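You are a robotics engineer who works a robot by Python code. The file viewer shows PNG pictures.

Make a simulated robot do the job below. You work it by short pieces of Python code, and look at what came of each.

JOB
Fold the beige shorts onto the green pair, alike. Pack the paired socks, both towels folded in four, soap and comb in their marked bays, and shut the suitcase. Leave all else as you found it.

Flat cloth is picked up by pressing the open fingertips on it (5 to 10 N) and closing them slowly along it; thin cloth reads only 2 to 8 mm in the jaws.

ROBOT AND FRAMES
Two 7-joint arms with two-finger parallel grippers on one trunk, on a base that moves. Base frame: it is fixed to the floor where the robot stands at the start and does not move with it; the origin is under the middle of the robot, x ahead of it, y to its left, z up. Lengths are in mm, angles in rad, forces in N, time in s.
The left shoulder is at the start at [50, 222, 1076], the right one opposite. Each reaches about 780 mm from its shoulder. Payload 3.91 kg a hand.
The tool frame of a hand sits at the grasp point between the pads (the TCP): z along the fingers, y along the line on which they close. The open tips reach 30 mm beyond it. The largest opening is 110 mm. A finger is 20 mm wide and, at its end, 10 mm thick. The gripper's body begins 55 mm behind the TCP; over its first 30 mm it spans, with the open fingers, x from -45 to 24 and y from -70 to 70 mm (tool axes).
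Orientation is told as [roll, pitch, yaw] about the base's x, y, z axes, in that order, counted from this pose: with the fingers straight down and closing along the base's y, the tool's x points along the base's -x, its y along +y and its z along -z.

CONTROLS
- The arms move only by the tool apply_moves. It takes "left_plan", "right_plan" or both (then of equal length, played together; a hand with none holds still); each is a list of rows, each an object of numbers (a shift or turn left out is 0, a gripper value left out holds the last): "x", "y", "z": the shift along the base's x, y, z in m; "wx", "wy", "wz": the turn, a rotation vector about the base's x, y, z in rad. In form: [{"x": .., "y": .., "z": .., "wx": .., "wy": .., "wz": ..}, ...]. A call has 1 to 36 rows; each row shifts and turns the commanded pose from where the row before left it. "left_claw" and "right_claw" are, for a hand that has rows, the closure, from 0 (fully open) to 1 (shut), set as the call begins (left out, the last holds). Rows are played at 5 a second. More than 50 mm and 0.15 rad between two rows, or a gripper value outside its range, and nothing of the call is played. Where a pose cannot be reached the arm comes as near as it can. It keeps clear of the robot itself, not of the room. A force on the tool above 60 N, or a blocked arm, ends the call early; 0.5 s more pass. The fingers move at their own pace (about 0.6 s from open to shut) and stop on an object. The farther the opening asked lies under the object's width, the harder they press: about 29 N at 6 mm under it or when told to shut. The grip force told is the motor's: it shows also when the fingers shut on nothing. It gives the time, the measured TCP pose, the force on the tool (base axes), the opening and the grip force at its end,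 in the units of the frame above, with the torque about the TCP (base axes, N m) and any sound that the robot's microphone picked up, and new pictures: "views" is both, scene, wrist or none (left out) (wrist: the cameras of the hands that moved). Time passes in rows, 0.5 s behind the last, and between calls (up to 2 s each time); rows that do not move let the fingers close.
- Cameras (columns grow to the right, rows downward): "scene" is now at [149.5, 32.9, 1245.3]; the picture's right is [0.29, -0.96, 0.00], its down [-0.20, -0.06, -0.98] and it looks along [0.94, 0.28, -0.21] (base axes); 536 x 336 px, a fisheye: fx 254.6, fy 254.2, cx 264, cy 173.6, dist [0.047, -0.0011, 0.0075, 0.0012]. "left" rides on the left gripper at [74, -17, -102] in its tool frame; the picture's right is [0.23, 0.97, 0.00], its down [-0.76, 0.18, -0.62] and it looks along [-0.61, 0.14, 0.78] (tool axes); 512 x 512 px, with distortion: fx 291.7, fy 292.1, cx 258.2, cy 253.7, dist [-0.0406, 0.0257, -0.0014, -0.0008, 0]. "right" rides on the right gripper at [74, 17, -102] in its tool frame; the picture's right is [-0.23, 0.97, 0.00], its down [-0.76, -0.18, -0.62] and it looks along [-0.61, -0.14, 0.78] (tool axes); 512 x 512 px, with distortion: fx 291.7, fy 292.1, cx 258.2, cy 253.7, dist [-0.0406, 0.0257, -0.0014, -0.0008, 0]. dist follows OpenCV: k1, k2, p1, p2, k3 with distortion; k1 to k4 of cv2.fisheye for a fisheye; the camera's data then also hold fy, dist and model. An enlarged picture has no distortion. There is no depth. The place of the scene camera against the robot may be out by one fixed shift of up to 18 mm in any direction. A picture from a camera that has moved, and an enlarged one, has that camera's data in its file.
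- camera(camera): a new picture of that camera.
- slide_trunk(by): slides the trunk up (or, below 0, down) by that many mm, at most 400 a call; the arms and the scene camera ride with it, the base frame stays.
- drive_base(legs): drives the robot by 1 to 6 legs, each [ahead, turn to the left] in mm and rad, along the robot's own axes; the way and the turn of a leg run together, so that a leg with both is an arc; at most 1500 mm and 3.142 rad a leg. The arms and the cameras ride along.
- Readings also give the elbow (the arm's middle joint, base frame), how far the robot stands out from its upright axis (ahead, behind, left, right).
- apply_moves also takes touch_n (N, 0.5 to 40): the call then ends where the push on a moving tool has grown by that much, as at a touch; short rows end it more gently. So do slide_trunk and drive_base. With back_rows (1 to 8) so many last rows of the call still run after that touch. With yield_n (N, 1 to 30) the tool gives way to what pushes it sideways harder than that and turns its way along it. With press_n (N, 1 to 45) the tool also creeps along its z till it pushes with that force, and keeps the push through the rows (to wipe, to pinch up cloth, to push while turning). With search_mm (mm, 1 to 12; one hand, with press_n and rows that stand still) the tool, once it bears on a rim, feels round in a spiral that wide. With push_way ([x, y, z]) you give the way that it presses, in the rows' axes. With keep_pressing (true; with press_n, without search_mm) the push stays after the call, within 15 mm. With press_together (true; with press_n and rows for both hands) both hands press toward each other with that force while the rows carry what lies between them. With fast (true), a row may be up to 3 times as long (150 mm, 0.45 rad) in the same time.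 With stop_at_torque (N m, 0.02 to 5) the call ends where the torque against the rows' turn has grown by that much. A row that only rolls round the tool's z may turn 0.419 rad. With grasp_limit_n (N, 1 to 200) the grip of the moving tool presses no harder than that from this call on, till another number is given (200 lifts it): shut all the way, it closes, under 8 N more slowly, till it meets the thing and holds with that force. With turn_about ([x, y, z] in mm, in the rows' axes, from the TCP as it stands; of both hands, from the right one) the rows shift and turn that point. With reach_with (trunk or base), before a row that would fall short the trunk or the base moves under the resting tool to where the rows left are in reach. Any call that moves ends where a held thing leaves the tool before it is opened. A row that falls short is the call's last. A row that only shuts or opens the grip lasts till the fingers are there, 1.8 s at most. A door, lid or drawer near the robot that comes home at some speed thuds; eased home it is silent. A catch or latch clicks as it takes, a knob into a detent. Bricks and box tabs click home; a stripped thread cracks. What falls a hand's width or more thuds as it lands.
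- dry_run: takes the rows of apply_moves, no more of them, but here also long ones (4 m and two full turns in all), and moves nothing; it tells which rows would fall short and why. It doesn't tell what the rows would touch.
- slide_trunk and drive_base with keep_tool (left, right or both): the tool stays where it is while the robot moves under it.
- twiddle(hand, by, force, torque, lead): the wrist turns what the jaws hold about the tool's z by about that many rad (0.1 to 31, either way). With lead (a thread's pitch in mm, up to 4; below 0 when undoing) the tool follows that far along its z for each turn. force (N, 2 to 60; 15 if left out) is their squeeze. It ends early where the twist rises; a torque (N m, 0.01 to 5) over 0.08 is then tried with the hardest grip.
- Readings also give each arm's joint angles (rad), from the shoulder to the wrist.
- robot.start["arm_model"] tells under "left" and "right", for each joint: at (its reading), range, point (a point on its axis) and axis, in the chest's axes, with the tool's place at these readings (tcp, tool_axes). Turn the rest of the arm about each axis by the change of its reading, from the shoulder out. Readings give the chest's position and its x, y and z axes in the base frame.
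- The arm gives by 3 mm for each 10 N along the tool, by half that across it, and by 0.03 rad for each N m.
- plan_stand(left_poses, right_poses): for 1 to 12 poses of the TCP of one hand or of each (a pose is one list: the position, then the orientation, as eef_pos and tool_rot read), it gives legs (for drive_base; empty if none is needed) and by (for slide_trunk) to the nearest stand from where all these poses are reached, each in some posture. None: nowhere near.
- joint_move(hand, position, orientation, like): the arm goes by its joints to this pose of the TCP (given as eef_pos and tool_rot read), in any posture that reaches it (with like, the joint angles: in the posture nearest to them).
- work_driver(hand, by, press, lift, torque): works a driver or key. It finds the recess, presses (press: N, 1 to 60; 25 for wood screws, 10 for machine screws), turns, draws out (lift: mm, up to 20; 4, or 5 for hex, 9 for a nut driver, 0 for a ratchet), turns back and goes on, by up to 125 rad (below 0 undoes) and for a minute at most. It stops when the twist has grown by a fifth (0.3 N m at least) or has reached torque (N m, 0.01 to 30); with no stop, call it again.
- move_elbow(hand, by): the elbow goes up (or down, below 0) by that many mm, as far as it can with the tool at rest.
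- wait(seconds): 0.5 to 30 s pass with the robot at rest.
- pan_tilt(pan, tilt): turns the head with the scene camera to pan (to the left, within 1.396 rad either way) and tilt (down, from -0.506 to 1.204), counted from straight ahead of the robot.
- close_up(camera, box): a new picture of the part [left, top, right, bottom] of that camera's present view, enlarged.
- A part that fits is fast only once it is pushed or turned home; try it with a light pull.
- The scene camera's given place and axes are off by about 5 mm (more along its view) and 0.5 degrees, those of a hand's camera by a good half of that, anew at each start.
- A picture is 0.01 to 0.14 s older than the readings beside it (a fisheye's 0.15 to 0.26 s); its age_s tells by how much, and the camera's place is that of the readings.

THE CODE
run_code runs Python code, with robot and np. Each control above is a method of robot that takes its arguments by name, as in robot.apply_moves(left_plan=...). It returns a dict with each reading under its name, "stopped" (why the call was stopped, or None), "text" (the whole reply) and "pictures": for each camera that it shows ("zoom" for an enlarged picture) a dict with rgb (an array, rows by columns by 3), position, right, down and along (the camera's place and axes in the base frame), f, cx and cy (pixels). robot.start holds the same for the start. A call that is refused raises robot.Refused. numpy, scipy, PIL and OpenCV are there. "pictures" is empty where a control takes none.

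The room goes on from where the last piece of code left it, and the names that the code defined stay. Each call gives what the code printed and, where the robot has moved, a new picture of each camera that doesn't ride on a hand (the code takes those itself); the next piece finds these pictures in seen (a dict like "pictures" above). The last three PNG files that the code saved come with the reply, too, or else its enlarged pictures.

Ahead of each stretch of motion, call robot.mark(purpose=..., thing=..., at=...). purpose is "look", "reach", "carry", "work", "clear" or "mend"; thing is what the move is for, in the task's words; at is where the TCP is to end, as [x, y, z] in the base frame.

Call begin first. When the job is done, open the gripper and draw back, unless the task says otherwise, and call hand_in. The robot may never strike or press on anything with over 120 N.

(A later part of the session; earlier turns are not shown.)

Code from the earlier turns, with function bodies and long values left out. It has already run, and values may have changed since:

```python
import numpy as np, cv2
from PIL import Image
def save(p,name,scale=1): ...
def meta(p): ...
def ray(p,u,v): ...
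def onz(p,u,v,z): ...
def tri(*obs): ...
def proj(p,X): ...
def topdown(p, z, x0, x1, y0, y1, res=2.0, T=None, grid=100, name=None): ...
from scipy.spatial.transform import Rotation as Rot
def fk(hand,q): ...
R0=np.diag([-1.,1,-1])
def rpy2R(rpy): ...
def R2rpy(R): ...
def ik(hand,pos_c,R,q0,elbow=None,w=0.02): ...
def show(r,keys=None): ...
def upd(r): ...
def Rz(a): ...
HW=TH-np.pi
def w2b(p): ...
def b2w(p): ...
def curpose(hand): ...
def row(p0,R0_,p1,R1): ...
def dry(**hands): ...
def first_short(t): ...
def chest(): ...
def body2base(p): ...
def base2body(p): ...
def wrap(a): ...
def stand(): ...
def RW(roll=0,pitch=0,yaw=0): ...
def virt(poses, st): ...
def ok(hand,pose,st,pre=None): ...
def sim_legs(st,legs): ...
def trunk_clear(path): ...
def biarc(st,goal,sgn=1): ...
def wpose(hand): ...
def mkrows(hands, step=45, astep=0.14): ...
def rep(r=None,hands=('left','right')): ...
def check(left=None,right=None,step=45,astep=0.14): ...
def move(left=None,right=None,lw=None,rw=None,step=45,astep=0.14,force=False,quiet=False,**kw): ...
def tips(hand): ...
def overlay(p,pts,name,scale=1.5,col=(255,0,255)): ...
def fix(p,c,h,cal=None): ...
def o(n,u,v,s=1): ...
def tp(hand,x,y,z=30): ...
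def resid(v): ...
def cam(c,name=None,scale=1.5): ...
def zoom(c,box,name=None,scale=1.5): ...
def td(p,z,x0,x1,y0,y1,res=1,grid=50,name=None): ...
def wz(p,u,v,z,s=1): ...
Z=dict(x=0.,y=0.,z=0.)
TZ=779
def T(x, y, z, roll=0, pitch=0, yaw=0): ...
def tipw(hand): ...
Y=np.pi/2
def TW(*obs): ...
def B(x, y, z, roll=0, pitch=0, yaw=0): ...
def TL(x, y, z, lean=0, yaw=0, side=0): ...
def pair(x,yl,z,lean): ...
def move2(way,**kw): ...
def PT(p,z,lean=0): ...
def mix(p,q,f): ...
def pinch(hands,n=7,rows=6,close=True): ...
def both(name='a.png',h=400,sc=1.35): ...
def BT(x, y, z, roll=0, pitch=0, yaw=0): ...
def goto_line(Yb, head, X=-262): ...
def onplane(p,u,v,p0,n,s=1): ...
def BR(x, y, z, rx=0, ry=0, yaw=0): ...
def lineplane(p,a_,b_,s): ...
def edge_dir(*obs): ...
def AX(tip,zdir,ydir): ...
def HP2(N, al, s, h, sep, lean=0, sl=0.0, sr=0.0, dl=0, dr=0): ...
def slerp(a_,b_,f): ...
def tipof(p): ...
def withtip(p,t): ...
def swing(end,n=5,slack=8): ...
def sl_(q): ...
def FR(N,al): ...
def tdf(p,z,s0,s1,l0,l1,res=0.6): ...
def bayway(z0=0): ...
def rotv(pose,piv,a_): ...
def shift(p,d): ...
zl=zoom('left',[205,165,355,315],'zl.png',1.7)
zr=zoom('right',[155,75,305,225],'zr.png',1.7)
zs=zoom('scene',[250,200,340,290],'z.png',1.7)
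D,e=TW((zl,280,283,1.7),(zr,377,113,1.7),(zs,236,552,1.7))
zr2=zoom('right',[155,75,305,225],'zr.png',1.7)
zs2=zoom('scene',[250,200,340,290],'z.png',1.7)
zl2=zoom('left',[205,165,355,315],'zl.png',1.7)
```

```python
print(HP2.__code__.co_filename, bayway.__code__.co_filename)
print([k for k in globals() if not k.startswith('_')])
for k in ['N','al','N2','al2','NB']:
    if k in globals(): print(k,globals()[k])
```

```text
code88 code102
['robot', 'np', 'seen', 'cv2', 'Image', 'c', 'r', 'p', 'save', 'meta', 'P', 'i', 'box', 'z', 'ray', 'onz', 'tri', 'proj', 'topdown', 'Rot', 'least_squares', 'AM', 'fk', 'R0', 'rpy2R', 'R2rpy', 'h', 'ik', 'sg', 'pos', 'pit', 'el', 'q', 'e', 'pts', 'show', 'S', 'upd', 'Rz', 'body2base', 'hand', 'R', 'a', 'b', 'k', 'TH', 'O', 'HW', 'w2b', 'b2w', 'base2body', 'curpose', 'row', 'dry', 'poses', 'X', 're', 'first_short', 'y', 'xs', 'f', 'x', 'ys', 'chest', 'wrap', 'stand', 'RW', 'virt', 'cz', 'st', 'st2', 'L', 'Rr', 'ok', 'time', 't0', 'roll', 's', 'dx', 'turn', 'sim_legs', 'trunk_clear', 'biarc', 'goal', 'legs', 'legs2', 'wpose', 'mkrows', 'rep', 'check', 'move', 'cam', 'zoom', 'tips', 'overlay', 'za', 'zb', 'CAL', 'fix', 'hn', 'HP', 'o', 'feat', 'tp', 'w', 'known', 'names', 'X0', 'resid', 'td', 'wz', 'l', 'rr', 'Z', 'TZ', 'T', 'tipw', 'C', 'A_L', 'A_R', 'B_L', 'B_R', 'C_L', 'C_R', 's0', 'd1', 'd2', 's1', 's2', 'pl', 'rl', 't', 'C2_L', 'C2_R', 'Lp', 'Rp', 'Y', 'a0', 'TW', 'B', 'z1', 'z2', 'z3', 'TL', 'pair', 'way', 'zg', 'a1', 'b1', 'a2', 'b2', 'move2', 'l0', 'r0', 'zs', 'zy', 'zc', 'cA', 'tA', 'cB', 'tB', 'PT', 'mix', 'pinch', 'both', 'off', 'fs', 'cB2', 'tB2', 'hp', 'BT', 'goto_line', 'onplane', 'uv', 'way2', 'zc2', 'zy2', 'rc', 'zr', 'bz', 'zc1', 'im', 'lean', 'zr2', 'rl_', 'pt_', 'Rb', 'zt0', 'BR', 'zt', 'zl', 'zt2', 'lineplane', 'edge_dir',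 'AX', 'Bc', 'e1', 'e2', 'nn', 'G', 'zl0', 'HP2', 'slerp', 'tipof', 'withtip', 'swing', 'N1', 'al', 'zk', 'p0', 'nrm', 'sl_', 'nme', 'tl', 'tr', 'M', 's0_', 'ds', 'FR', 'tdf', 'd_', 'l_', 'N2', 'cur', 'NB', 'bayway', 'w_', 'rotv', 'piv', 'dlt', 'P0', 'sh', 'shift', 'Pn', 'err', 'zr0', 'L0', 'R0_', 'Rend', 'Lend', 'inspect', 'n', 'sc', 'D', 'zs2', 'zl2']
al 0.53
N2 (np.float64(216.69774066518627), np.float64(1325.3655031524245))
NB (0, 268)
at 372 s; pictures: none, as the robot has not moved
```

```python
P0=np.array([239,1357.,971.5]); e1=np.array([-0.29,-0.95,-0.11]); e1/=np.linalg.norm(e1); e2=np.array([0.02,-0.11,1.0]); nn=np.array([0.956,-0.292,0])
G=P0+26*e1+11*e2
robot.mark(purpose='reach',thing='checked towel, its second corner',at=w2b(G-30*e1).tolist())
Lp=[slerp(wpose('left'),AX(G-130*e1,e1,nn),0.65),AX(G-75*e1,e1,nn)]
print(check(Lp+[AX(G,e1,nn)],None))
r=move(Lp,None,lw=36,step=35,astep=0.13)
zl=zoom('left',[150,90,390,330],'zl.png',1.5)
zr=zoom('right',[125,45,305,225],'zr.png',1.5)
zs=zoom('scene',[215,170,345,300],'z.png',1.5)
```

```text
every row is in reach
  > left joints allow a turn about the tool's z of: [1.396, -4.887]
left W [ 262.  1430.9  990.9] rpy [ 0.04 -1.46 -1.91] F [ 2.   4.2 -0.9] w 36.3 g 0.0 elb [  81. 1767. 1069.] q [ 0.87  0.52 -1.15  1.24  2.5  -1.22 -1.71]
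stand [-1.778230e+02  1.413604e+03 -1.000000e-03  1.236000e+03]
at 375 s; pictures: scene, zl.png, zr.png, z.png
```

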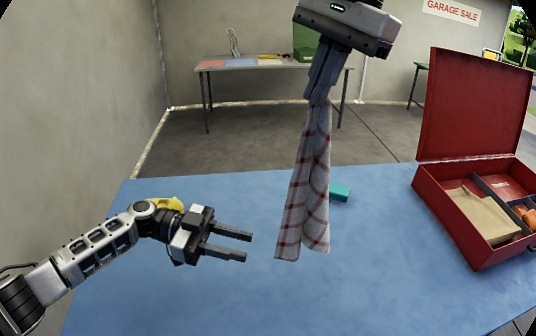

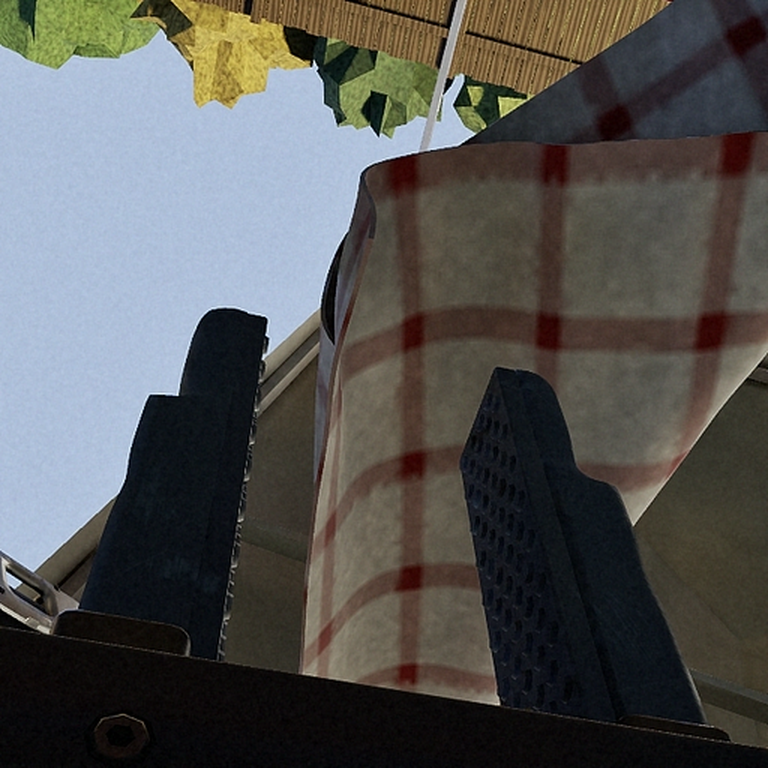

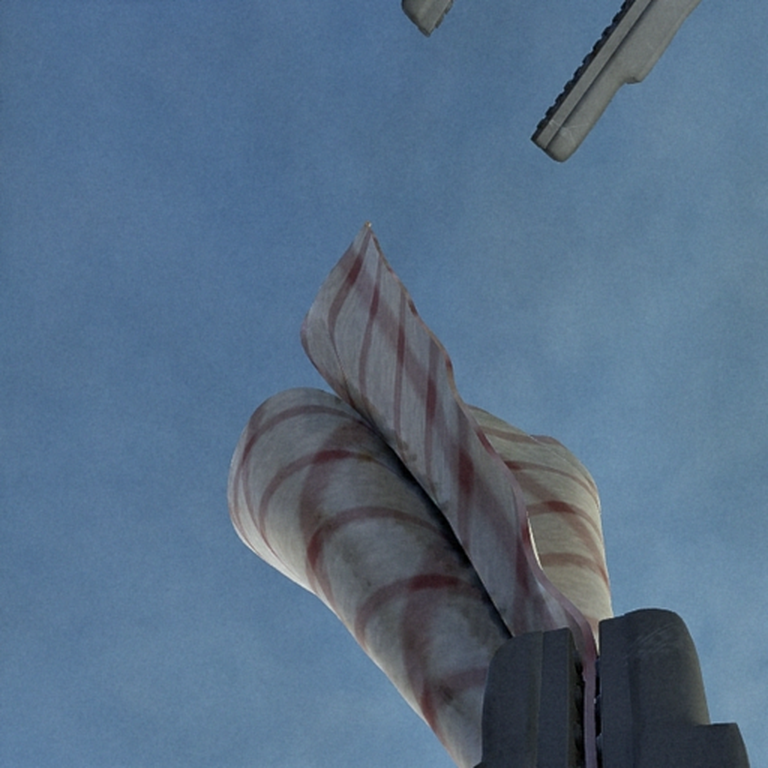

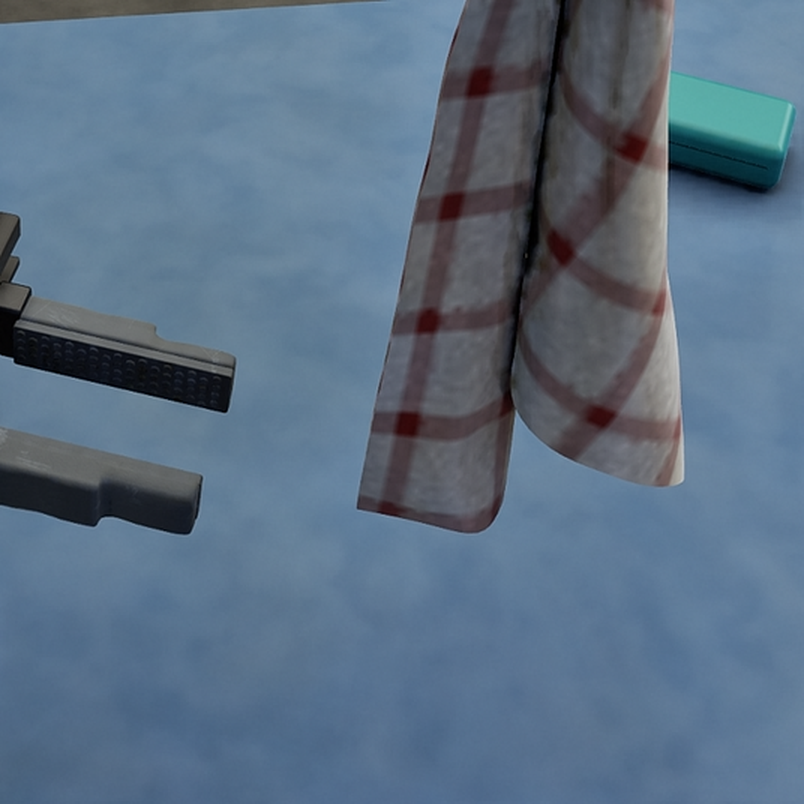

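```python
Pn,err=TW((zl,374,238,1.5),(zr,368,224,1.5),(zs,357,508,1.5)); print(Pn,err,P0)
if np.linalg.norm(Pn-P0)<10:
    Pm=Pn.copy(); Pm[0]=(Pn[0]+P0[0])/2
    G=Pm+26*e1+11*e2
    r=move([AX(G-40*e1,e1,nn),AX(G,e1,nn)],None,step=20,quiet=True)
    zl0=zoom('left',[150,130,390,370],'zl0.png',1.2)
    r=upd(robot.apply_moves(left_plan=[Z]*3,left_claw=1,grasp_limit_n=200)); rep(r,['left'])
    zl=zoom('left',[150,130,390,370],'zl.png',1.2); zs=zoom('scene',[215,170,345,300],'z.png',1.5)
```

```text
[ 236.7 1356.7  974.8] [0.5, 1.0, 1.1] [ 239.  1357.   971.5]
  > left joints allow a turn about the tool's z of: [1.571, -4.887]
left W [ 240.2 1359.5  986.5] rpy [ 0.04 -1.46 -1.9 ] F [2.4 3.9 1.1] w 1.9 g 29.0 elb [  88. 1736. 1056.] q [ 0.85  0.41 -1.2   1.31  2.44 -1.04 -1.66]
stand [-1.77687e+02  1.41327e+03 -1.00000e-03  1.23600e+03]
at 377 s; pictures: scene, zl0.png, zl.png, z.png
```

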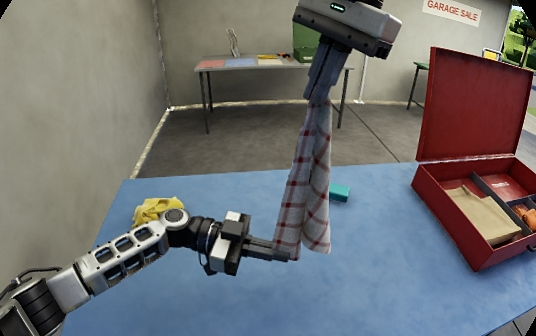

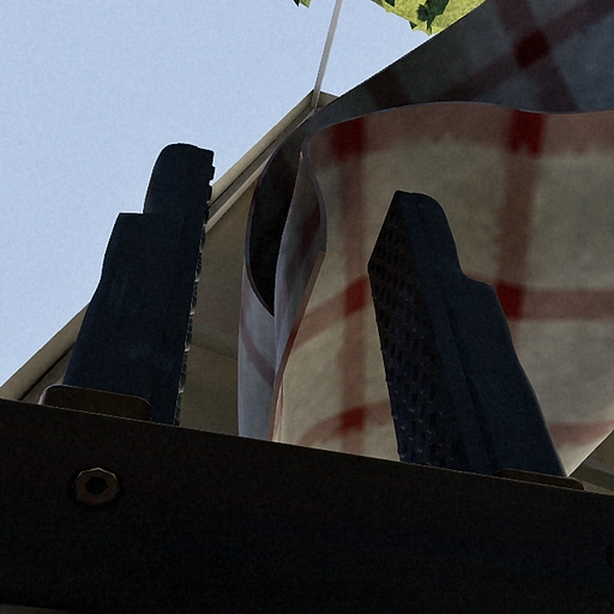

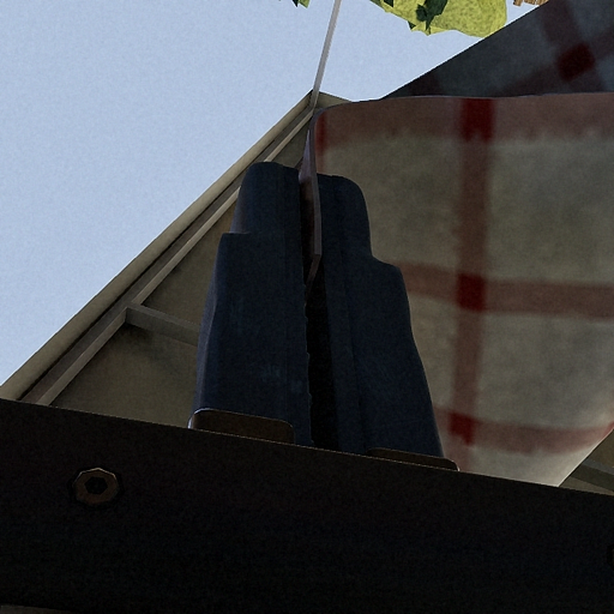

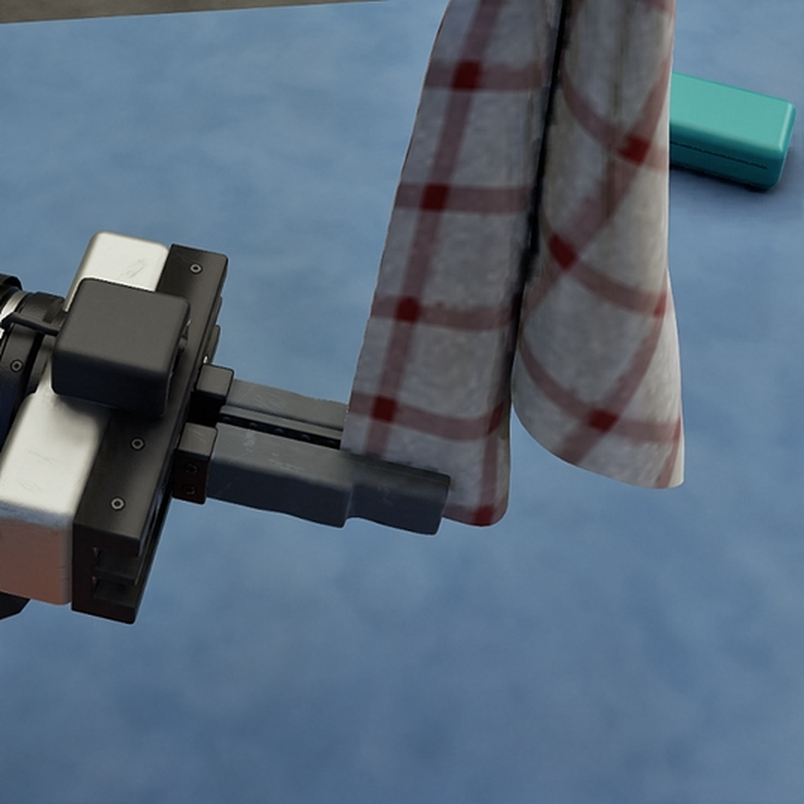

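```python
def HP3(N,al,s,h,sep,lean=0,sl=0.05,sr=1.0):
    # as HP2, but the right hand's fingers run along the held edge (camera toward the left hand); its tip is set so the top edge is level
    d=np.array([np.cos(al),np.sin(al),0]); l_=np.array([-d[1],d[0],0]); Rl=Rz(al)@Rot.from_euler('y',-lean).as_matrix(); up=Rl@[0,0,1.]
    c=np.array([N[0],N[1],TZ+h])+s*d
    RL=Rl@Rot.from_euler('x',-sl).as_matrix()@Rz(-Y)@R0; RR=Rl@Rot.from_euler('x',sr).as_matrix()@Rz(-Y)@R0
    tl=c+sep/2*l_; tr=c-sep/2*l_+up*(27-10*np.sin(sr))
    return (tl-RL@[0,0,30],Rz(HW)@RL),(tr-RR@[0,0,30],Rz(HW)@RR)
def foldway(N,al,sr=(0.9,1.0,0.9),sep=268):
    a=[HP3(N,al,s_,h_,sep,ln,0.05,sr[0]) for s_,h_,ln in [(0,262,0.25),(0,233,0.25),(-60,213,0.2)]]
    b=[HP3(N,al,s_,h_,sep,ln,0.05,sr[1]) for s_,h_,ln in [(-110,186,0.15),(-160,150,0.1),(-205,118,0),(-245,112,0),(-222,98,-0.15),(-178,74,-0.3)]]
    c=[HP3(N,al,s_,h_,sep,ln,0.05,sr[2]) for s_,h_,ln in [(-142,43,-0.4),(-102,15,-0.45)]]
    return a+b+c
s0_=stand()
for al_,N_ in [(0.53,(330,1410)),(0.4,(330,1410)),(0.3,(330,1410)),(-0.4,(410,1390)),(-0.53,(410,1370))]:
  for cz in [1236,1135]:
    w_=foldway(N_,al_); st=(s0_[0],s0_[1],s0_[2],cz)
    print(al_,cz,dry(left=virt([x[0] for x in w_],st),right=virt([x[1] for x in w_],st))[:330],'\n')
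```

```text
0.53 1236 right hand would fall short: row 10, 11 (row 10: joint 4 at its end (1 is at the shoulder); short by 32.0 mm and 0.087 rad; no clear posture reaches the last pose from here; it does with the base 100.0 mm ahead and 0.0 to the left and the trunk moved by -150.0; with reach_with the robot looks for a place from which the rows are  

0.53 1135 right hand would fall short: row 11 (row 11: joint 6 at its end (1 is at the shoulder); short by 36.0 mm and 0.035 rad; no clear posture reaches the last pose from here; it does with the base 100.0 mm ahead and 0.0 to the left; it does with the tool turned by [-0.087, 0.367, -0.367] rad about the base axes; with reach_with the r 

0.4 1236 right hand would fall short: row 11 (row 11: the arm is stretched; short by 41.0 mm and 0.035 rad; the last pose is in reach with the trunk moved by -100.0 mm; with reach_with the robot looks for a place from which the rows are in reach) 

0.4 1135 every row is in reach 

0.3 1236 right hand would fall short: row 11 (row 11: joint 4 at its end (1 is at the shoulder); short by 16.0 mm and 0.017 rad; the last pose is in reach with the trunk moved by -150.0 mm; with reach_with the robot looks for a place from which the rows are in reach) 

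0.3 1135 every row is in reach 

-0.4 1236 left hand would fall short: row 11 (row 11: the arm is stretched; short by 52.0 mm and 0.035 rad; no clear posture reaches the last pose from here; it does with the base 100.0 mm ahead and 0.0 to the left and the trunk moved by -150.0; with reach_with the robot looks for a place from which the rows are in reach) 

-0.4 1135 left hand would fall short: row 11 (row 11: the arm is stretched; short by 26.0 mm and 0.017 rad; no clear posture reaches the last pose from here; it does with the base 100.0 mm ahead and 0.0 to the left; it does with the tool turned by [-0.262, 0.436, -0.14] rad about the base axes; with reach_with the robot looks for a place  

-0.53 1236 left hand would fall short: row 10, 11 (row 10: the arm is stretched; short by 19.0 mm and 0.035 rad; no clear posture reaches the last pose from here; it does with the base 100.0 mm ahead and 0.0 to the left and the trunk moved by -150.0; with reach_with the robot looks for a place from which the rows are in reach) 

-0.53 1135 left hand would fall short: row 11 (row 11: the arm is stretched; short by 48.0 mm and 0.035 rad; no clear posture reaches the last pose from here; it does with the base 100.0 mm ahead and 0.0 to the left; it does with the tool turned by [0.157, 0.506, 0.017] rad about the base axes; with reach_with the robot looks for a place f
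at 378 s; pictures: scene
```

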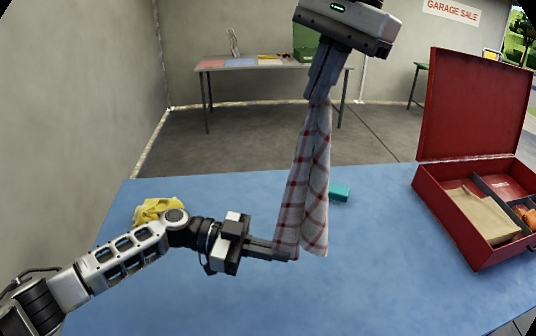

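```python
def pinchway(N,al,sc=-140,sep=86,sd=0.4):
    d=np.array([np.cos(al),np.sin(al)]); M=np.array(N)+sc*d; a2=al-Y
    return [HP2(M,a2+0.8,0,110,290,0,0.2,0.2),HP2(M,a2,0,70,150,0,sd,sd),HP2(M,a2,0,5,sep,0,sd,sd)]
for al_,N_ in [(0.53,(295,1410)),(0.53,(300,1450)),(0.6,(290,1450)),(0.45,(310,1420)),(0.45,(310,1380))]:
  for cz in [1135,1090]:
    w_=foldway(N_,al_,sr=(0.9,1.0,0.85))+[HP3(N_,al_,-90,110,330,0,0.1,0.5)]; st=(s0_[0],s0_[1],s0_[2],cz)
    print(al_,N_,cz,dry(left=virt([x[0] for x in w_],st),right=virt([x[1] for x in w_],st))[:150])
    w_=[HP3(N_,al_,-90,110,330,0,0.1,0.5)]+pinchway(N_,al_)
    print('      pinch',dry(left=virt([x[0] for x in w_],st),right=virt([x[1] for x in w_],st))[:150])
```

```text
0.53 (295, 1410) 1135 every row is in reach
      pinch right hand would fall short: row 3 (row 3: joint 4 at its end (1 is at the shoulder); short by 59.0 mm and 0.419 rad; another posture of the arm reach
0.53 (295, 1410) 1090 every row is in reach
      pinch right hand would fall short: row 3, 4 (row 3: joint 4 at its end (1 is at the shoulder); short by 69.0 mm and 0.489 rad; another posture of the arm re
0.53 (300, 1450) 1135 every row is in reach
      pinch right hand would fall short: row 3 (row 3: joint 4 at its end (1 is at the shoulder); short by 29.0 mm and 0.209 rad; another posture of the arm reach
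0.53 (300, 1450) 1090 every row is in reach
      pinch right hand would fall short: row 3 (row 3: joint 4 at its end (1 is at the shoulder); short by 54.0 mm and 0.384 rad; another posture of the arm reach
0.6 (290, 1450) 1135 right hand would fall short: row 11 (row 11: joint 4, 6 at its end (1 is at the shoulder); short by 7.0 mm and 0.0 rad; another posture of the arm rea
      pinch right hand would fall short: row 3 (row 3: joint 4 at its end (1 is at the shoulder); short by 37.0 mm and 0.262 rad; another posture of the arm reach
0.6 (290, 1450) 1090 every row is in reach
      pinch right hand would fall short: row 3, 4 (row 3: joint 4 at its end (1 is at the shoulder); short by 49.0 mm and 0.349 rad; another posture of the arm re
0.45 (310, 1420) 1135 every row is in reach
      pinch right hand would fall short: row 3 (row 3: joint 4 at its end (1 is at the shoulder); short by 55.0 mm and 0.384 rad; another posture of the arm reach
0.45 (310, 1420) 1090 every row is in reach
      pinch right hand would fall short: row 3, 4 (row 3: joint 4 at its end (1 is at the shoulder); short by 69.0 mm and 0.489 rad; another posture of the arm re
0.45 (310, 1380) 1135 every row is in reach
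      pinch right hand would fall short: row 3, 4 (row 3: joint 4 at its end (1 is at the shoulder); short by 63.0 mm and 0.454 rad; another posture of the arm re
0.45 (310, 1380) 1090 every row is in reach
      pinch right hand would fall short: row 3, 4 (row 3: joint 4 at its end (1 is at the shoulder); short by 69.0 mm and 0.489 rad; another posture of the arm re
at 378 s; pictures: scene
```

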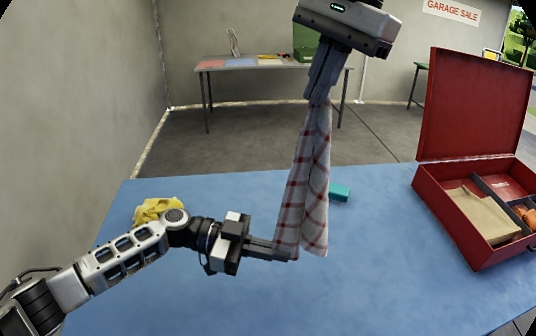

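```python
al=0.4; N1=(330,1410)
end=HP3(N1,al,0,378,266,0.25,0.05,0.95)
way=swing(end,6,12)
robot.mark(purpose='work',thing='checked towel, spreading it between both hands',at=w2b(end[0][0]).tolist())
print(check([w_[0] for w_ in way],[w_[1] for w_ in way],35))
r=move2(way,step=35)
zt=zoom('scene',[130,40,426,336],'z0.png',1.7); l,rr=both()
```

```text
every row is in reach
  > left joints allow a turn about the tool's z of: [2.967, -2.967]
  > right joints allow a turn about the tool's z of: [1.745, -4.538]
left W [ 270.2 1531.4 1186.2] rpy [ 0.24 -0.06 -1.19] F [-1.   3.5 -0.4] w 1.9 g 28.7 elb [ 106. 1786. 1346.] q [ 2.02  0.6  -1.68  1.81  1.72 -1.58  0.02]
right W [ 383.2 1262.1 1192.3] rpy [ 0.41  0.91 -0.84] F [ 0.3 -0.4 -2.6] w 1.9 g 29.6 elb [ 137. 1056. 1262.] q [ 1.66  0.53 -1.51  0.79  2.52 -1.62  1.4 ]
stand [-1.777650e+02  1.413388e+03 -1.000000e-03  1.235500e+03]
at 382 s; pictures: scene, z0.png, a.png
```

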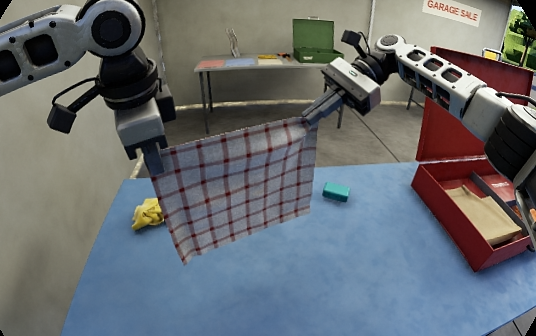

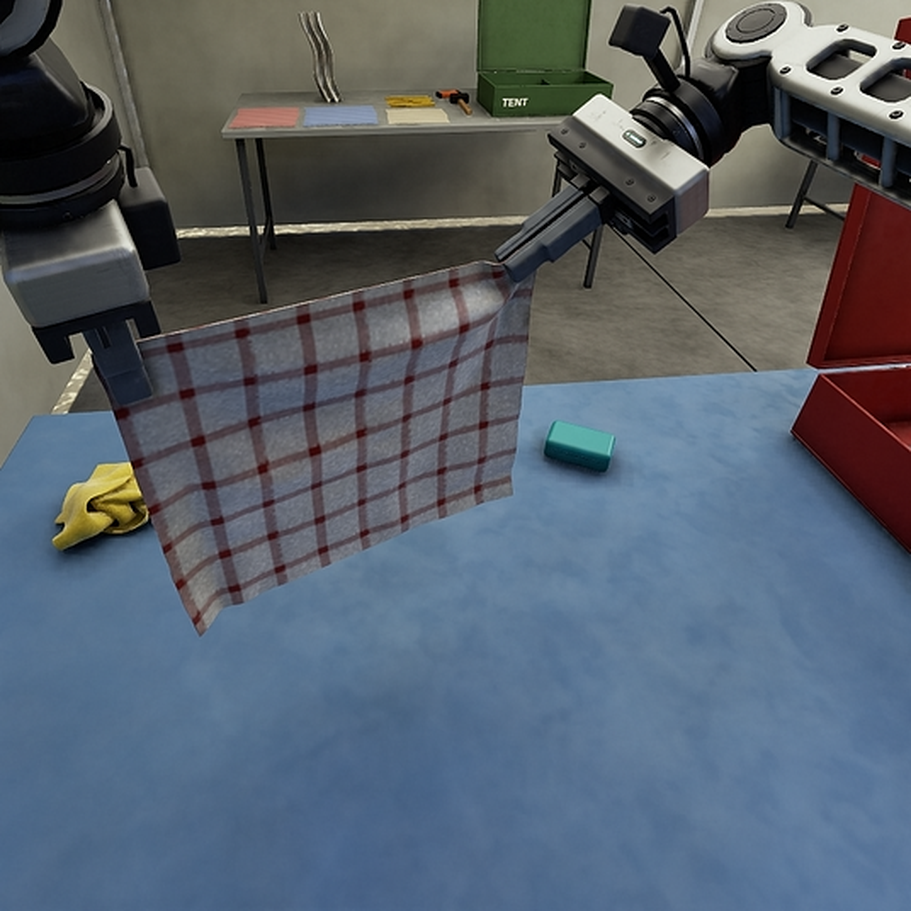

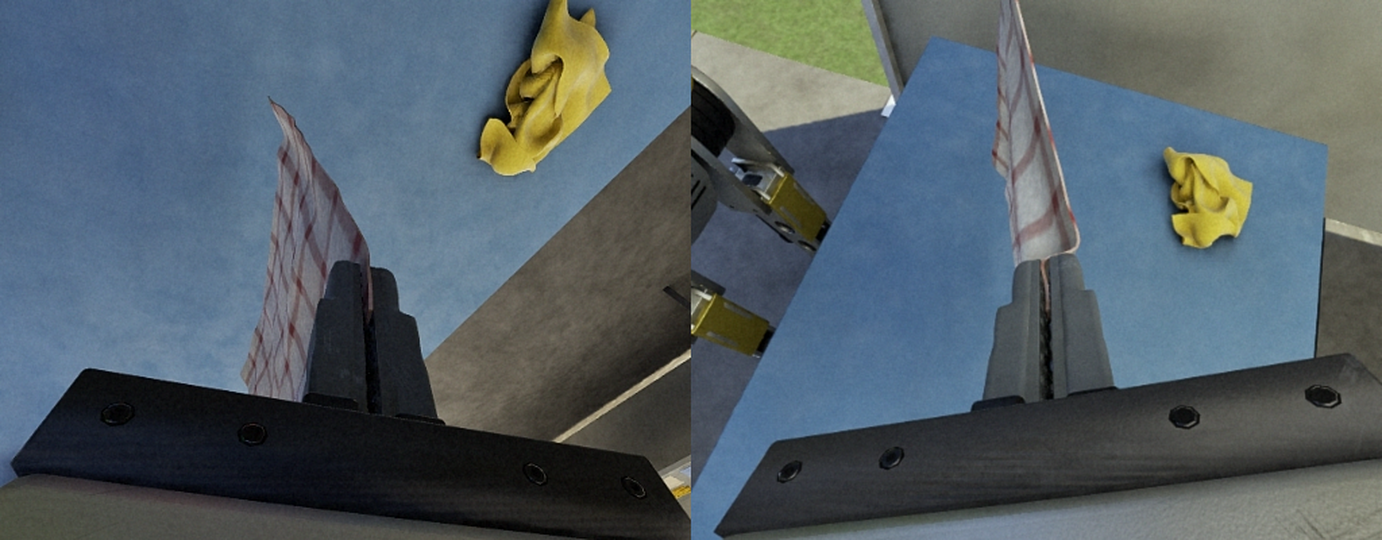

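```python
zl=zoom('left',[140,50,340,300],'zl.png',1.7); zk=zoom('scene',[150,150,330,290],'z.png',1.7); zr=zoom('right',[180,0,380,220],'zr.png',1.5)
for nme,a_,b_ in [('BL',(201,635),(268,96)),('BR',(513,495),(241,385))]:
    X_,e_=TW((zt,*a_,1.7),(l,*b_,1.35)); print(nme,sl_(X_),e_)
```

```text
BL [-18.1 141.9 152.2] [4.9, 4.9]
BR [ -26.9 -158.   172.2] [0.9, 0.9]
at 382 s; pictures: zl.png, z.png, zr.png
```

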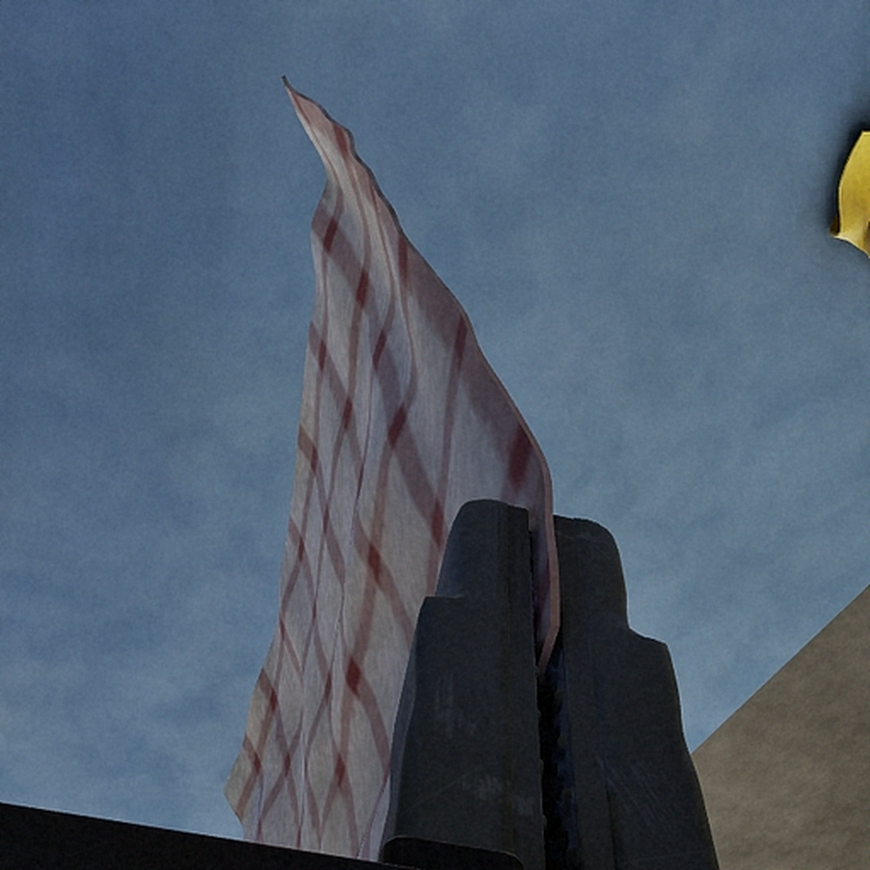

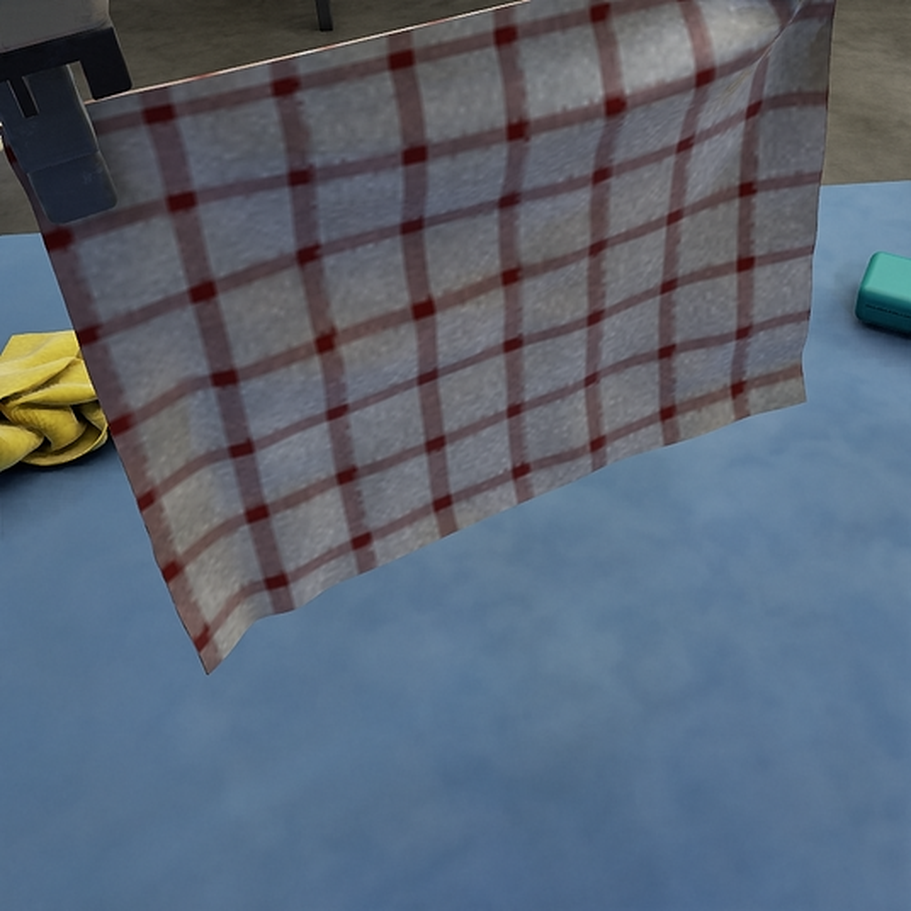

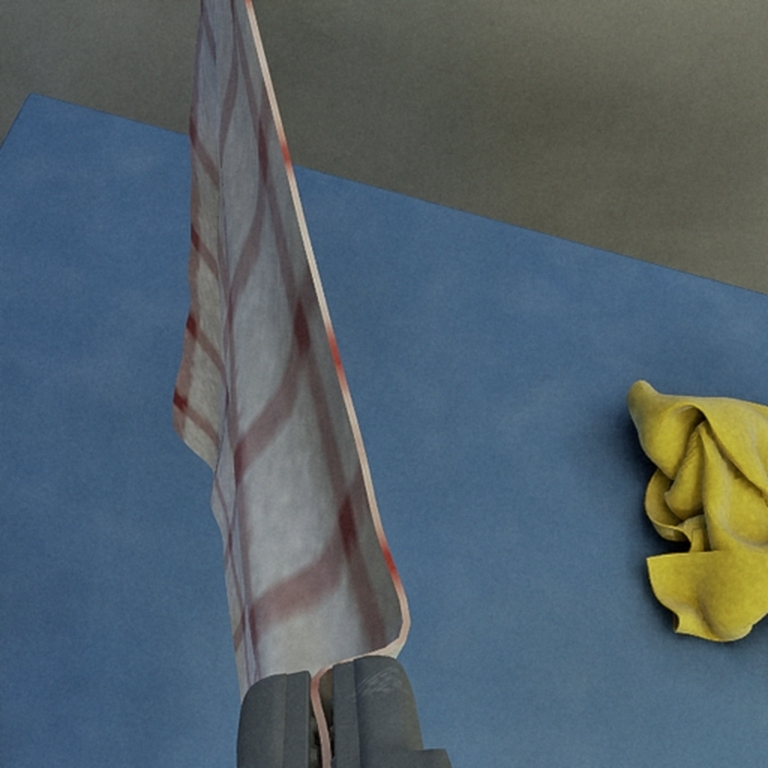

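```python
def HP3(N,al,s,h,sep,lean=0,sl=0.05,sr=1.0,off=8,dl=0):
    d=np.array([np.cos(al),np.sin(al),0]); l_=np.array([-d[1],d[0],0]); Rl=Rz(al)@Rot.from_euler('y',-lean).as_matrix(); up=Rl@[0,0,1.]
    c=np.array([N[0],N[1],TZ+h])+s*d+dl*l_
    RL=Rl@Rot.from_euler('x',-sl).as_matrix()@Rz(-Y)@R0; RR=Rl@Rot.from_euler('x',sr).as_matrix()@Rz(-Y)@R0
    tl=c+sep/2*l_; tr=c-sep/2*l_+up*off
    return (tl-RL@[0,0,30],Rz(HW)@RL),(tr-RR@[0,0,30],Rz(HW)@RR)
robot.mark(purpose='work',thing='checked towel, first fold',at=w2b([190,1480,820]).tolist())
r=upd(robot.slide_trunk(by=-100))
way=[HP3(N1,al,s_,h_,271,ln,0.05,1.08) for s_,h_,ln in [(20,240,0.2),(5,228,0.2),(-60,210,0.2),(-110,186,0.15),(-160,152,0.1),(-205,118,0)]]
print(check([w_[0] for w_ in way],[w_[1] for w_ in way],20))
r=move2(way,step=20)
zt=zoom('scene',[150,110,376,336],'z0.png',1.7); l,rr=both()
Image.fromarray(np.hstack([tdf(x,781,-280,20,-200,200) for x in (l,rr,zt)])).save('t0.png')
```

```text
right hand would fall short: row 3 (row 3: the arm is stretched; short by 5.0 mm and 0.0 rad; another posture of the arm reaches the last pose; with reach_with the robot looks for a place from which the rows are in reach)
Traceback (most recent call last):
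  File "code126", line 11, in <module>
    r=move2(way,step=20)
  File "code51", line 4, in move2
    def move2(way,**kw): return move([a_ for a_,b_ in way],[b_ for a_,b_ in way],**kw)
                                ~~~~^^^^^^^^^^^^^^^^^^^^^^^^^^^^^^^^^^^^^^^^^^^^^^^^^^
  File "code25", line 39, in move
    raise RuntimeError('NOT MOVED: '+t)
RuntimeError: NOT MOVED: right hand would fall short: row 3 (row 3: the arm is stretched; short by 5.0 mm and 0.0 rad; another posture of the arm reaches the last pose; with reach_with the robot looks for a place from which the rows are in reach)
at 384 s; pictures: scene
```

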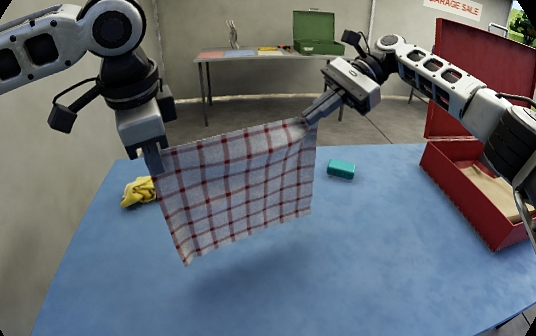

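```python
way=[HP3(N1,al,s_,h_,271,ln,0.05,sr_) for s_,h_,ln,sr_ in [(0,244,0.25,1.0),(-10,228,0.22,1.05),(-72,210,0.2,1.08),(-120,186,0.15,1.08),(-168,152,0.1,1.08),(-212,118,0,1.08)]]
r=move2(way,step=20)
zt=zoom('scene',[150,110,376,336],'z0.png',1.7); l,rr=both()
Image.fromarray(np.hstack([tdf(x,781,-280,20,-200,200) for x in (l,rr,zt)])).save('t0.png')
```

```text
> left joints allow a turn about the tool's z of: [3.665, -2.269]
  > right joints allow a turn about the tool's z of: [1.745, -4.538]
left W [  81.1 1453.6  926.5] rpy [ 0.01 -0.05 -1.17] F [ 0.3  3.5 -1.1] w 1.9 g 29.3 elb [ 151. 1732. 1185.] q [ 1.76  0.4  -1.81  2.33  1.56 -1.3   0.74]
right W [ 198.5 1177.9  918.8] rpy [ 0.    1.08 -1.17] F [-1.5  2.  -2.2] w 1.9 g 29.1 elb [1.000e+00 9.280e+02 1.082e+03] q [ 1.17  1.15 -1.45  1.56  2.51 -1.44  1.36]
stand [-1.77687e+02  1.41327e+03 -1.00000e-03  1.13490e+03]
at 389 s; pictures: scene, z0.png, a.png
```

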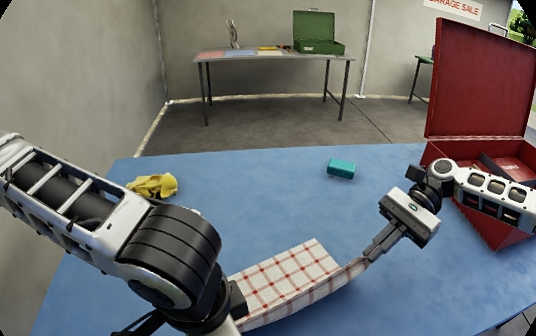

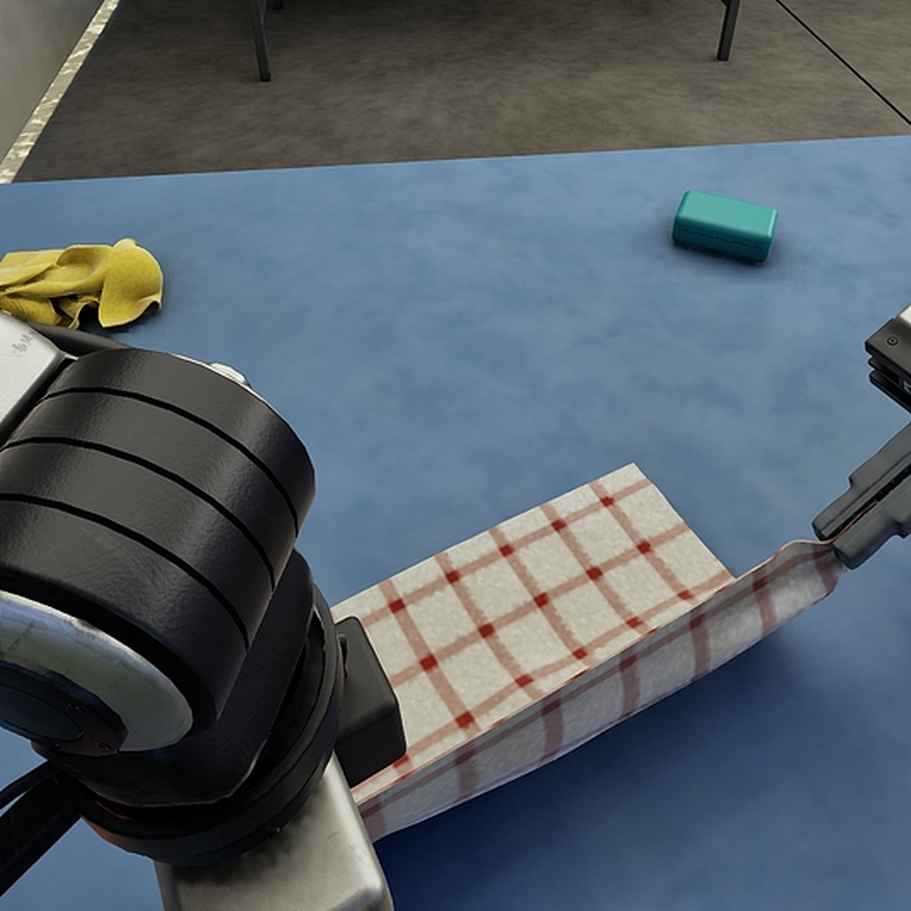

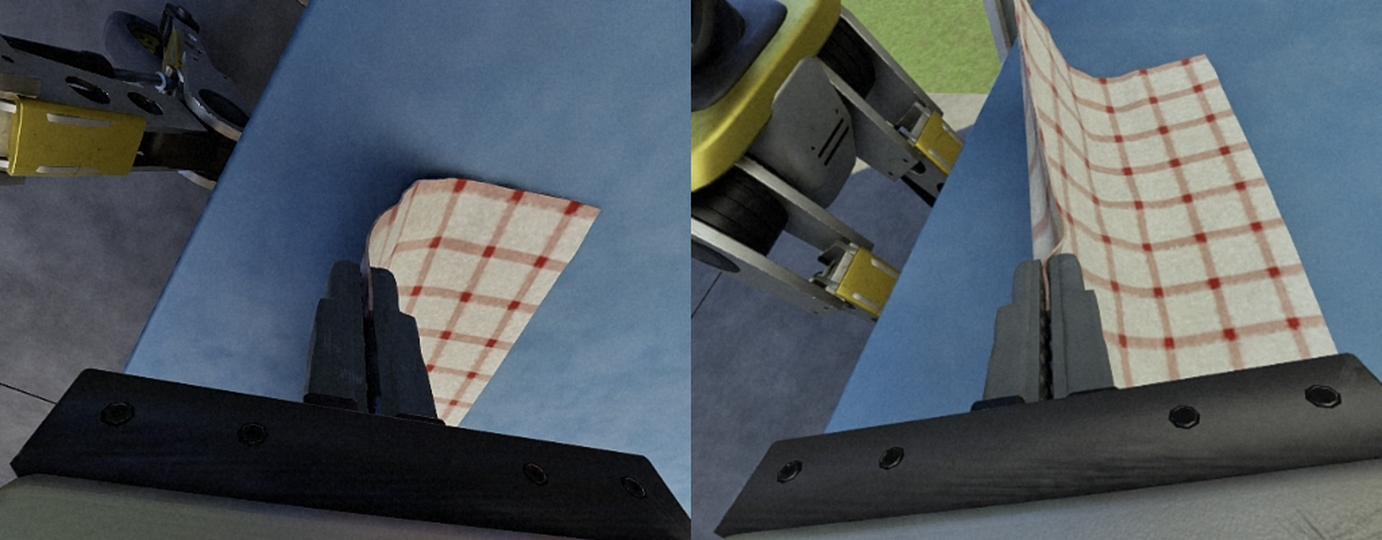

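```python
print('FL',sl_(wz(l,601,209,781,1.35)),sl_(wz(rr,1204-691,54,781,1.35)),sl_(TW((l,601,209,1.35),(rr,1204-691,54,1.35))[0]))
print('FR',sl_(wz(zt,633,463,781,1.7)))
print('edge pts',sl_(wz(l,462,425,781,1.35)),sl_(wz(rr,1334-691,354,781,1.35)),sl_(wz(zt,335,607,781,1.7)),sl_(wz(zt,735,578,781,1.7)))
Image.fromarray(np.hstack([tdf(x,781,-280,20,-200,200,0.7) for x in (l,rr,zt)])).save('t1.png')
print(sl_(tipw('left')+[0,0,TZ]),sl_(tipw('right')+[0,0,TZ]))
```

```text
FL [-58.1 157.    2. ] [-59.  150.6   2. ] [-56.4 156.2  -1.4]
FR [ -54.1 -163.1    2. ]
edge pts [-53.8 -69.5   2. ] [ -61.3 -146.     2. ] [-51.9  63.4   2. ] [-155.8 -162.9    2. ]
[-212.1  135.7  117.5] [-211.6 -136.   125.8]
at 389 s; pictures: t1.png
```

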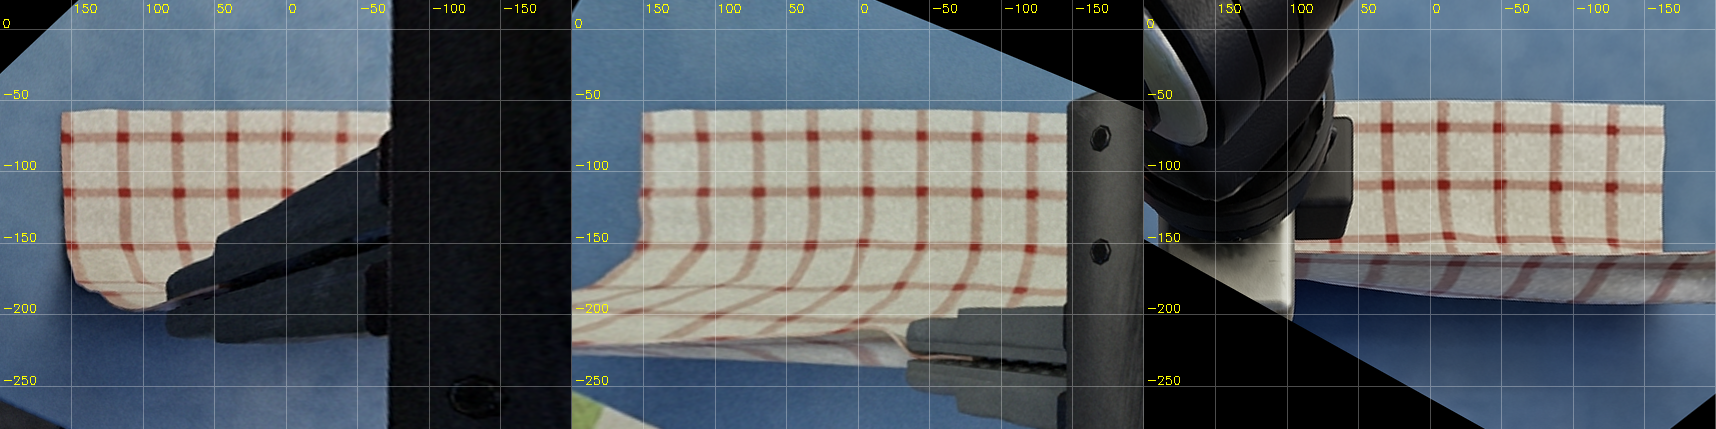

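```python
d3=np.array([np.cos(al),np.sin(al),0]); l3=np.array([-d3[1],d3[0],0])
def F3(s_,h_,ln,sr_,dr=0,sep=274,dl=3,off=8):
    a_,b_=HP3(N1,al,s_,h_,sep,ln,0.05,sr_,off,dl); return a_,shift(b_,dr*d3)
way=[F3(-200,101,-0.15,1.05),F3(-160,76,-0.3,1.0,3),F3(-125,45,-0.42,0.95,6),F3(-104,27,-0.48,0.9,8)]
last=F3(-84,13,-0.5,0.85,9)
print(check([w_[0] for w_ in way+[last]],[w_[1] for w_ in way+[last]],20))
r=move2(way,step=16)
zt=zoom('scene',[170,150,376,336],'z0.png',1.7); l,rr=both()
Image.fromarray(np.hstack([tdf(x,782,-230,-20,-200,200,0.7) for x in (l,rr,zt)])).save('t1.png')
```

```text
right hand would fall short: row 10, 11, 12 (row 10: the arm is stretched; short by 3.0 mm and 0.0 rad; the last pose is in reach with the trunk moved by -100.0 mm; with reach_with the robot looks for a place from which the rows are in reach)
Traceback (most recent call last):
  File "code129", line 7, in <module>
    r=move2(way,step=16)
  File "code51", line 4, in move2
    def move2(way,**kw): return move([a_ for a_,b_ in way],[b_ for a_,b_ in way],**kw)
                                ~~~~^^^^^^^^^^^^^^^^^^^^^^^^^^^^^^^^^^^^^^^^^^^^^^^^^^
  File "code25", line 39, in move
    raise RuntimeError('NOT MOVED: '+t)
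RuntimeError: NOT MOVED: right hand would fall short: row 12 (row 12: the arm is stretched; short by 3.0 mm and 0.0 rad; the last pose is in reach with the trunk moved by -50.0 mm; with reach_with the robot looks for a place from which the rows are in reach)
at 389 s; pictures: scene
```

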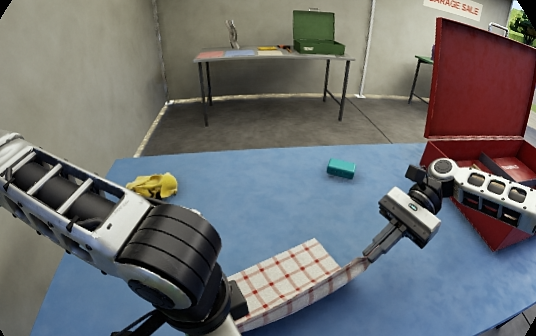

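```python
def F3(s_,h_,ln,sr_,dr=0,lnr=None,sep=274,dl=3,off=8):
    a_=HP3(N1,al,s_,h_,sep,ln,0.05,sr_,off,dl)[0]; b_=HP3(N1,al,s_,h_,sep,ln if lnr is None else lnr,0.05,sr_,off,dl)[1]; return a_,shift(b_,dr*d3)
s0_=stand()
for lnr,sr_ in [(-0.5,0.85),(-0.35,0.85),(-0.35,0.7),(-0.5,0.6)]:
  for cz in [1135,1080,1040]:
    w_=[F3(-200,101,-0.15,1.05),F3(-160,76,-0.3,1.0,3,lnr*.6),F3(-125,45,-0.42,0.9,6,lnr*.85),F3(-84,13,-0.52,sr_,9,lnr),F3(-70,13,-0.3,sr_,9,lnr*.6)]; st=(s0_[0],s0_[1],s0_[2],cz)
    print(lnr,sr_,cz,dry(left=virt([x[0] for x in w_],st),right=virt([x[1] for x in w_],st))[:120])
```

```text
-0.5 0.85 1135 right hand would fall short: row 4, 5 (row 4: the arm is stretched; short by 26.0 mm and 0.035 rad; the last pose is in 
-0.5 0.85 1080 right hand would fall short: row 4 (row 4: joint 6 at its end (1 is at the shoulder); short by 10.0 mm and 0.017 rad; an
-0.5 0.85 1040 every row is in reach
-0.35 0.85 1135 right hand would fall short: row 4 (row 4: the arm is stretched; short by 5.0 mm and 0.0 rad; another posture of the arm
-0.35 0.85 1080 every row is in reach
-0.35 0.85 1040 every row is in reach
-0.35 0.7 1135 every row is in reach
-0.35 0.7 1080 every row is in reach
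-0.35 0.7 1040 every row is in reach
-0.5 0.6 1135 right hand would fall short: row 4 (row 4: joint 4 at its end (1 is at the shoulder); short by 16.0 mm and 0.087 rad; an
-0.5 0.6 1080 every row is in reach
-0.5 0.6 1040 every row is in reach
at 389 s; pictures: scene
```

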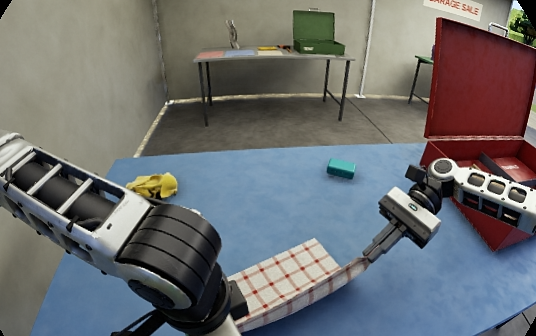

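```python
way=[F3(-200,101,-0.15,1.05,0,-0.1),F3(-160,76,-0.3,1.0,3,-0.22),F3(-125,45,-0.42,0.9,6,-0.3),F3(-104,27,-0.48,0.83,8,-0.33)]
r=move2(way,step=16)
zt=zoom('scene',[170,150,376,336],'z0.png',1.7); l,rr=both()
Image.fromarray(np.hstack([tdf(x,782,-230,-20,-200,200,0.7) for x in (l,rr,zt)])).save('t1.png')
```

```text
> left joints allow a turn about the tool's z of: [2.793, -3.491]
  > right joints allow a turn about the tool's z of: [1.571, -4.538]
left W [ 192.4 1505.1  832.6] rpy [-0.48 -0.05 -1.14] F [ 0.2  0.3 -1. ] w 1.9 g 28.7 elb [ 128. 1783. 1093.] q [ 1.43  0.58 -1.82  1.65  1.93 -1.27 -0.21]
right W [ 310.  1232.7  832.8] rpy [-0.46  0.78 -1.52] F [-2.6  3.  -1.6] w 1.9 g 28.8 elb [ 133. 1074. 1049.] q [ 1.25  0.47 -1.61  0.69  2.31 -1.67  1.46]
stand [-1.778050e+02  1.413192e+03 -1.000000e-03  1.135200e+03]
at 392 s; pictures: scene, z0.png, a.png, t1.png
```

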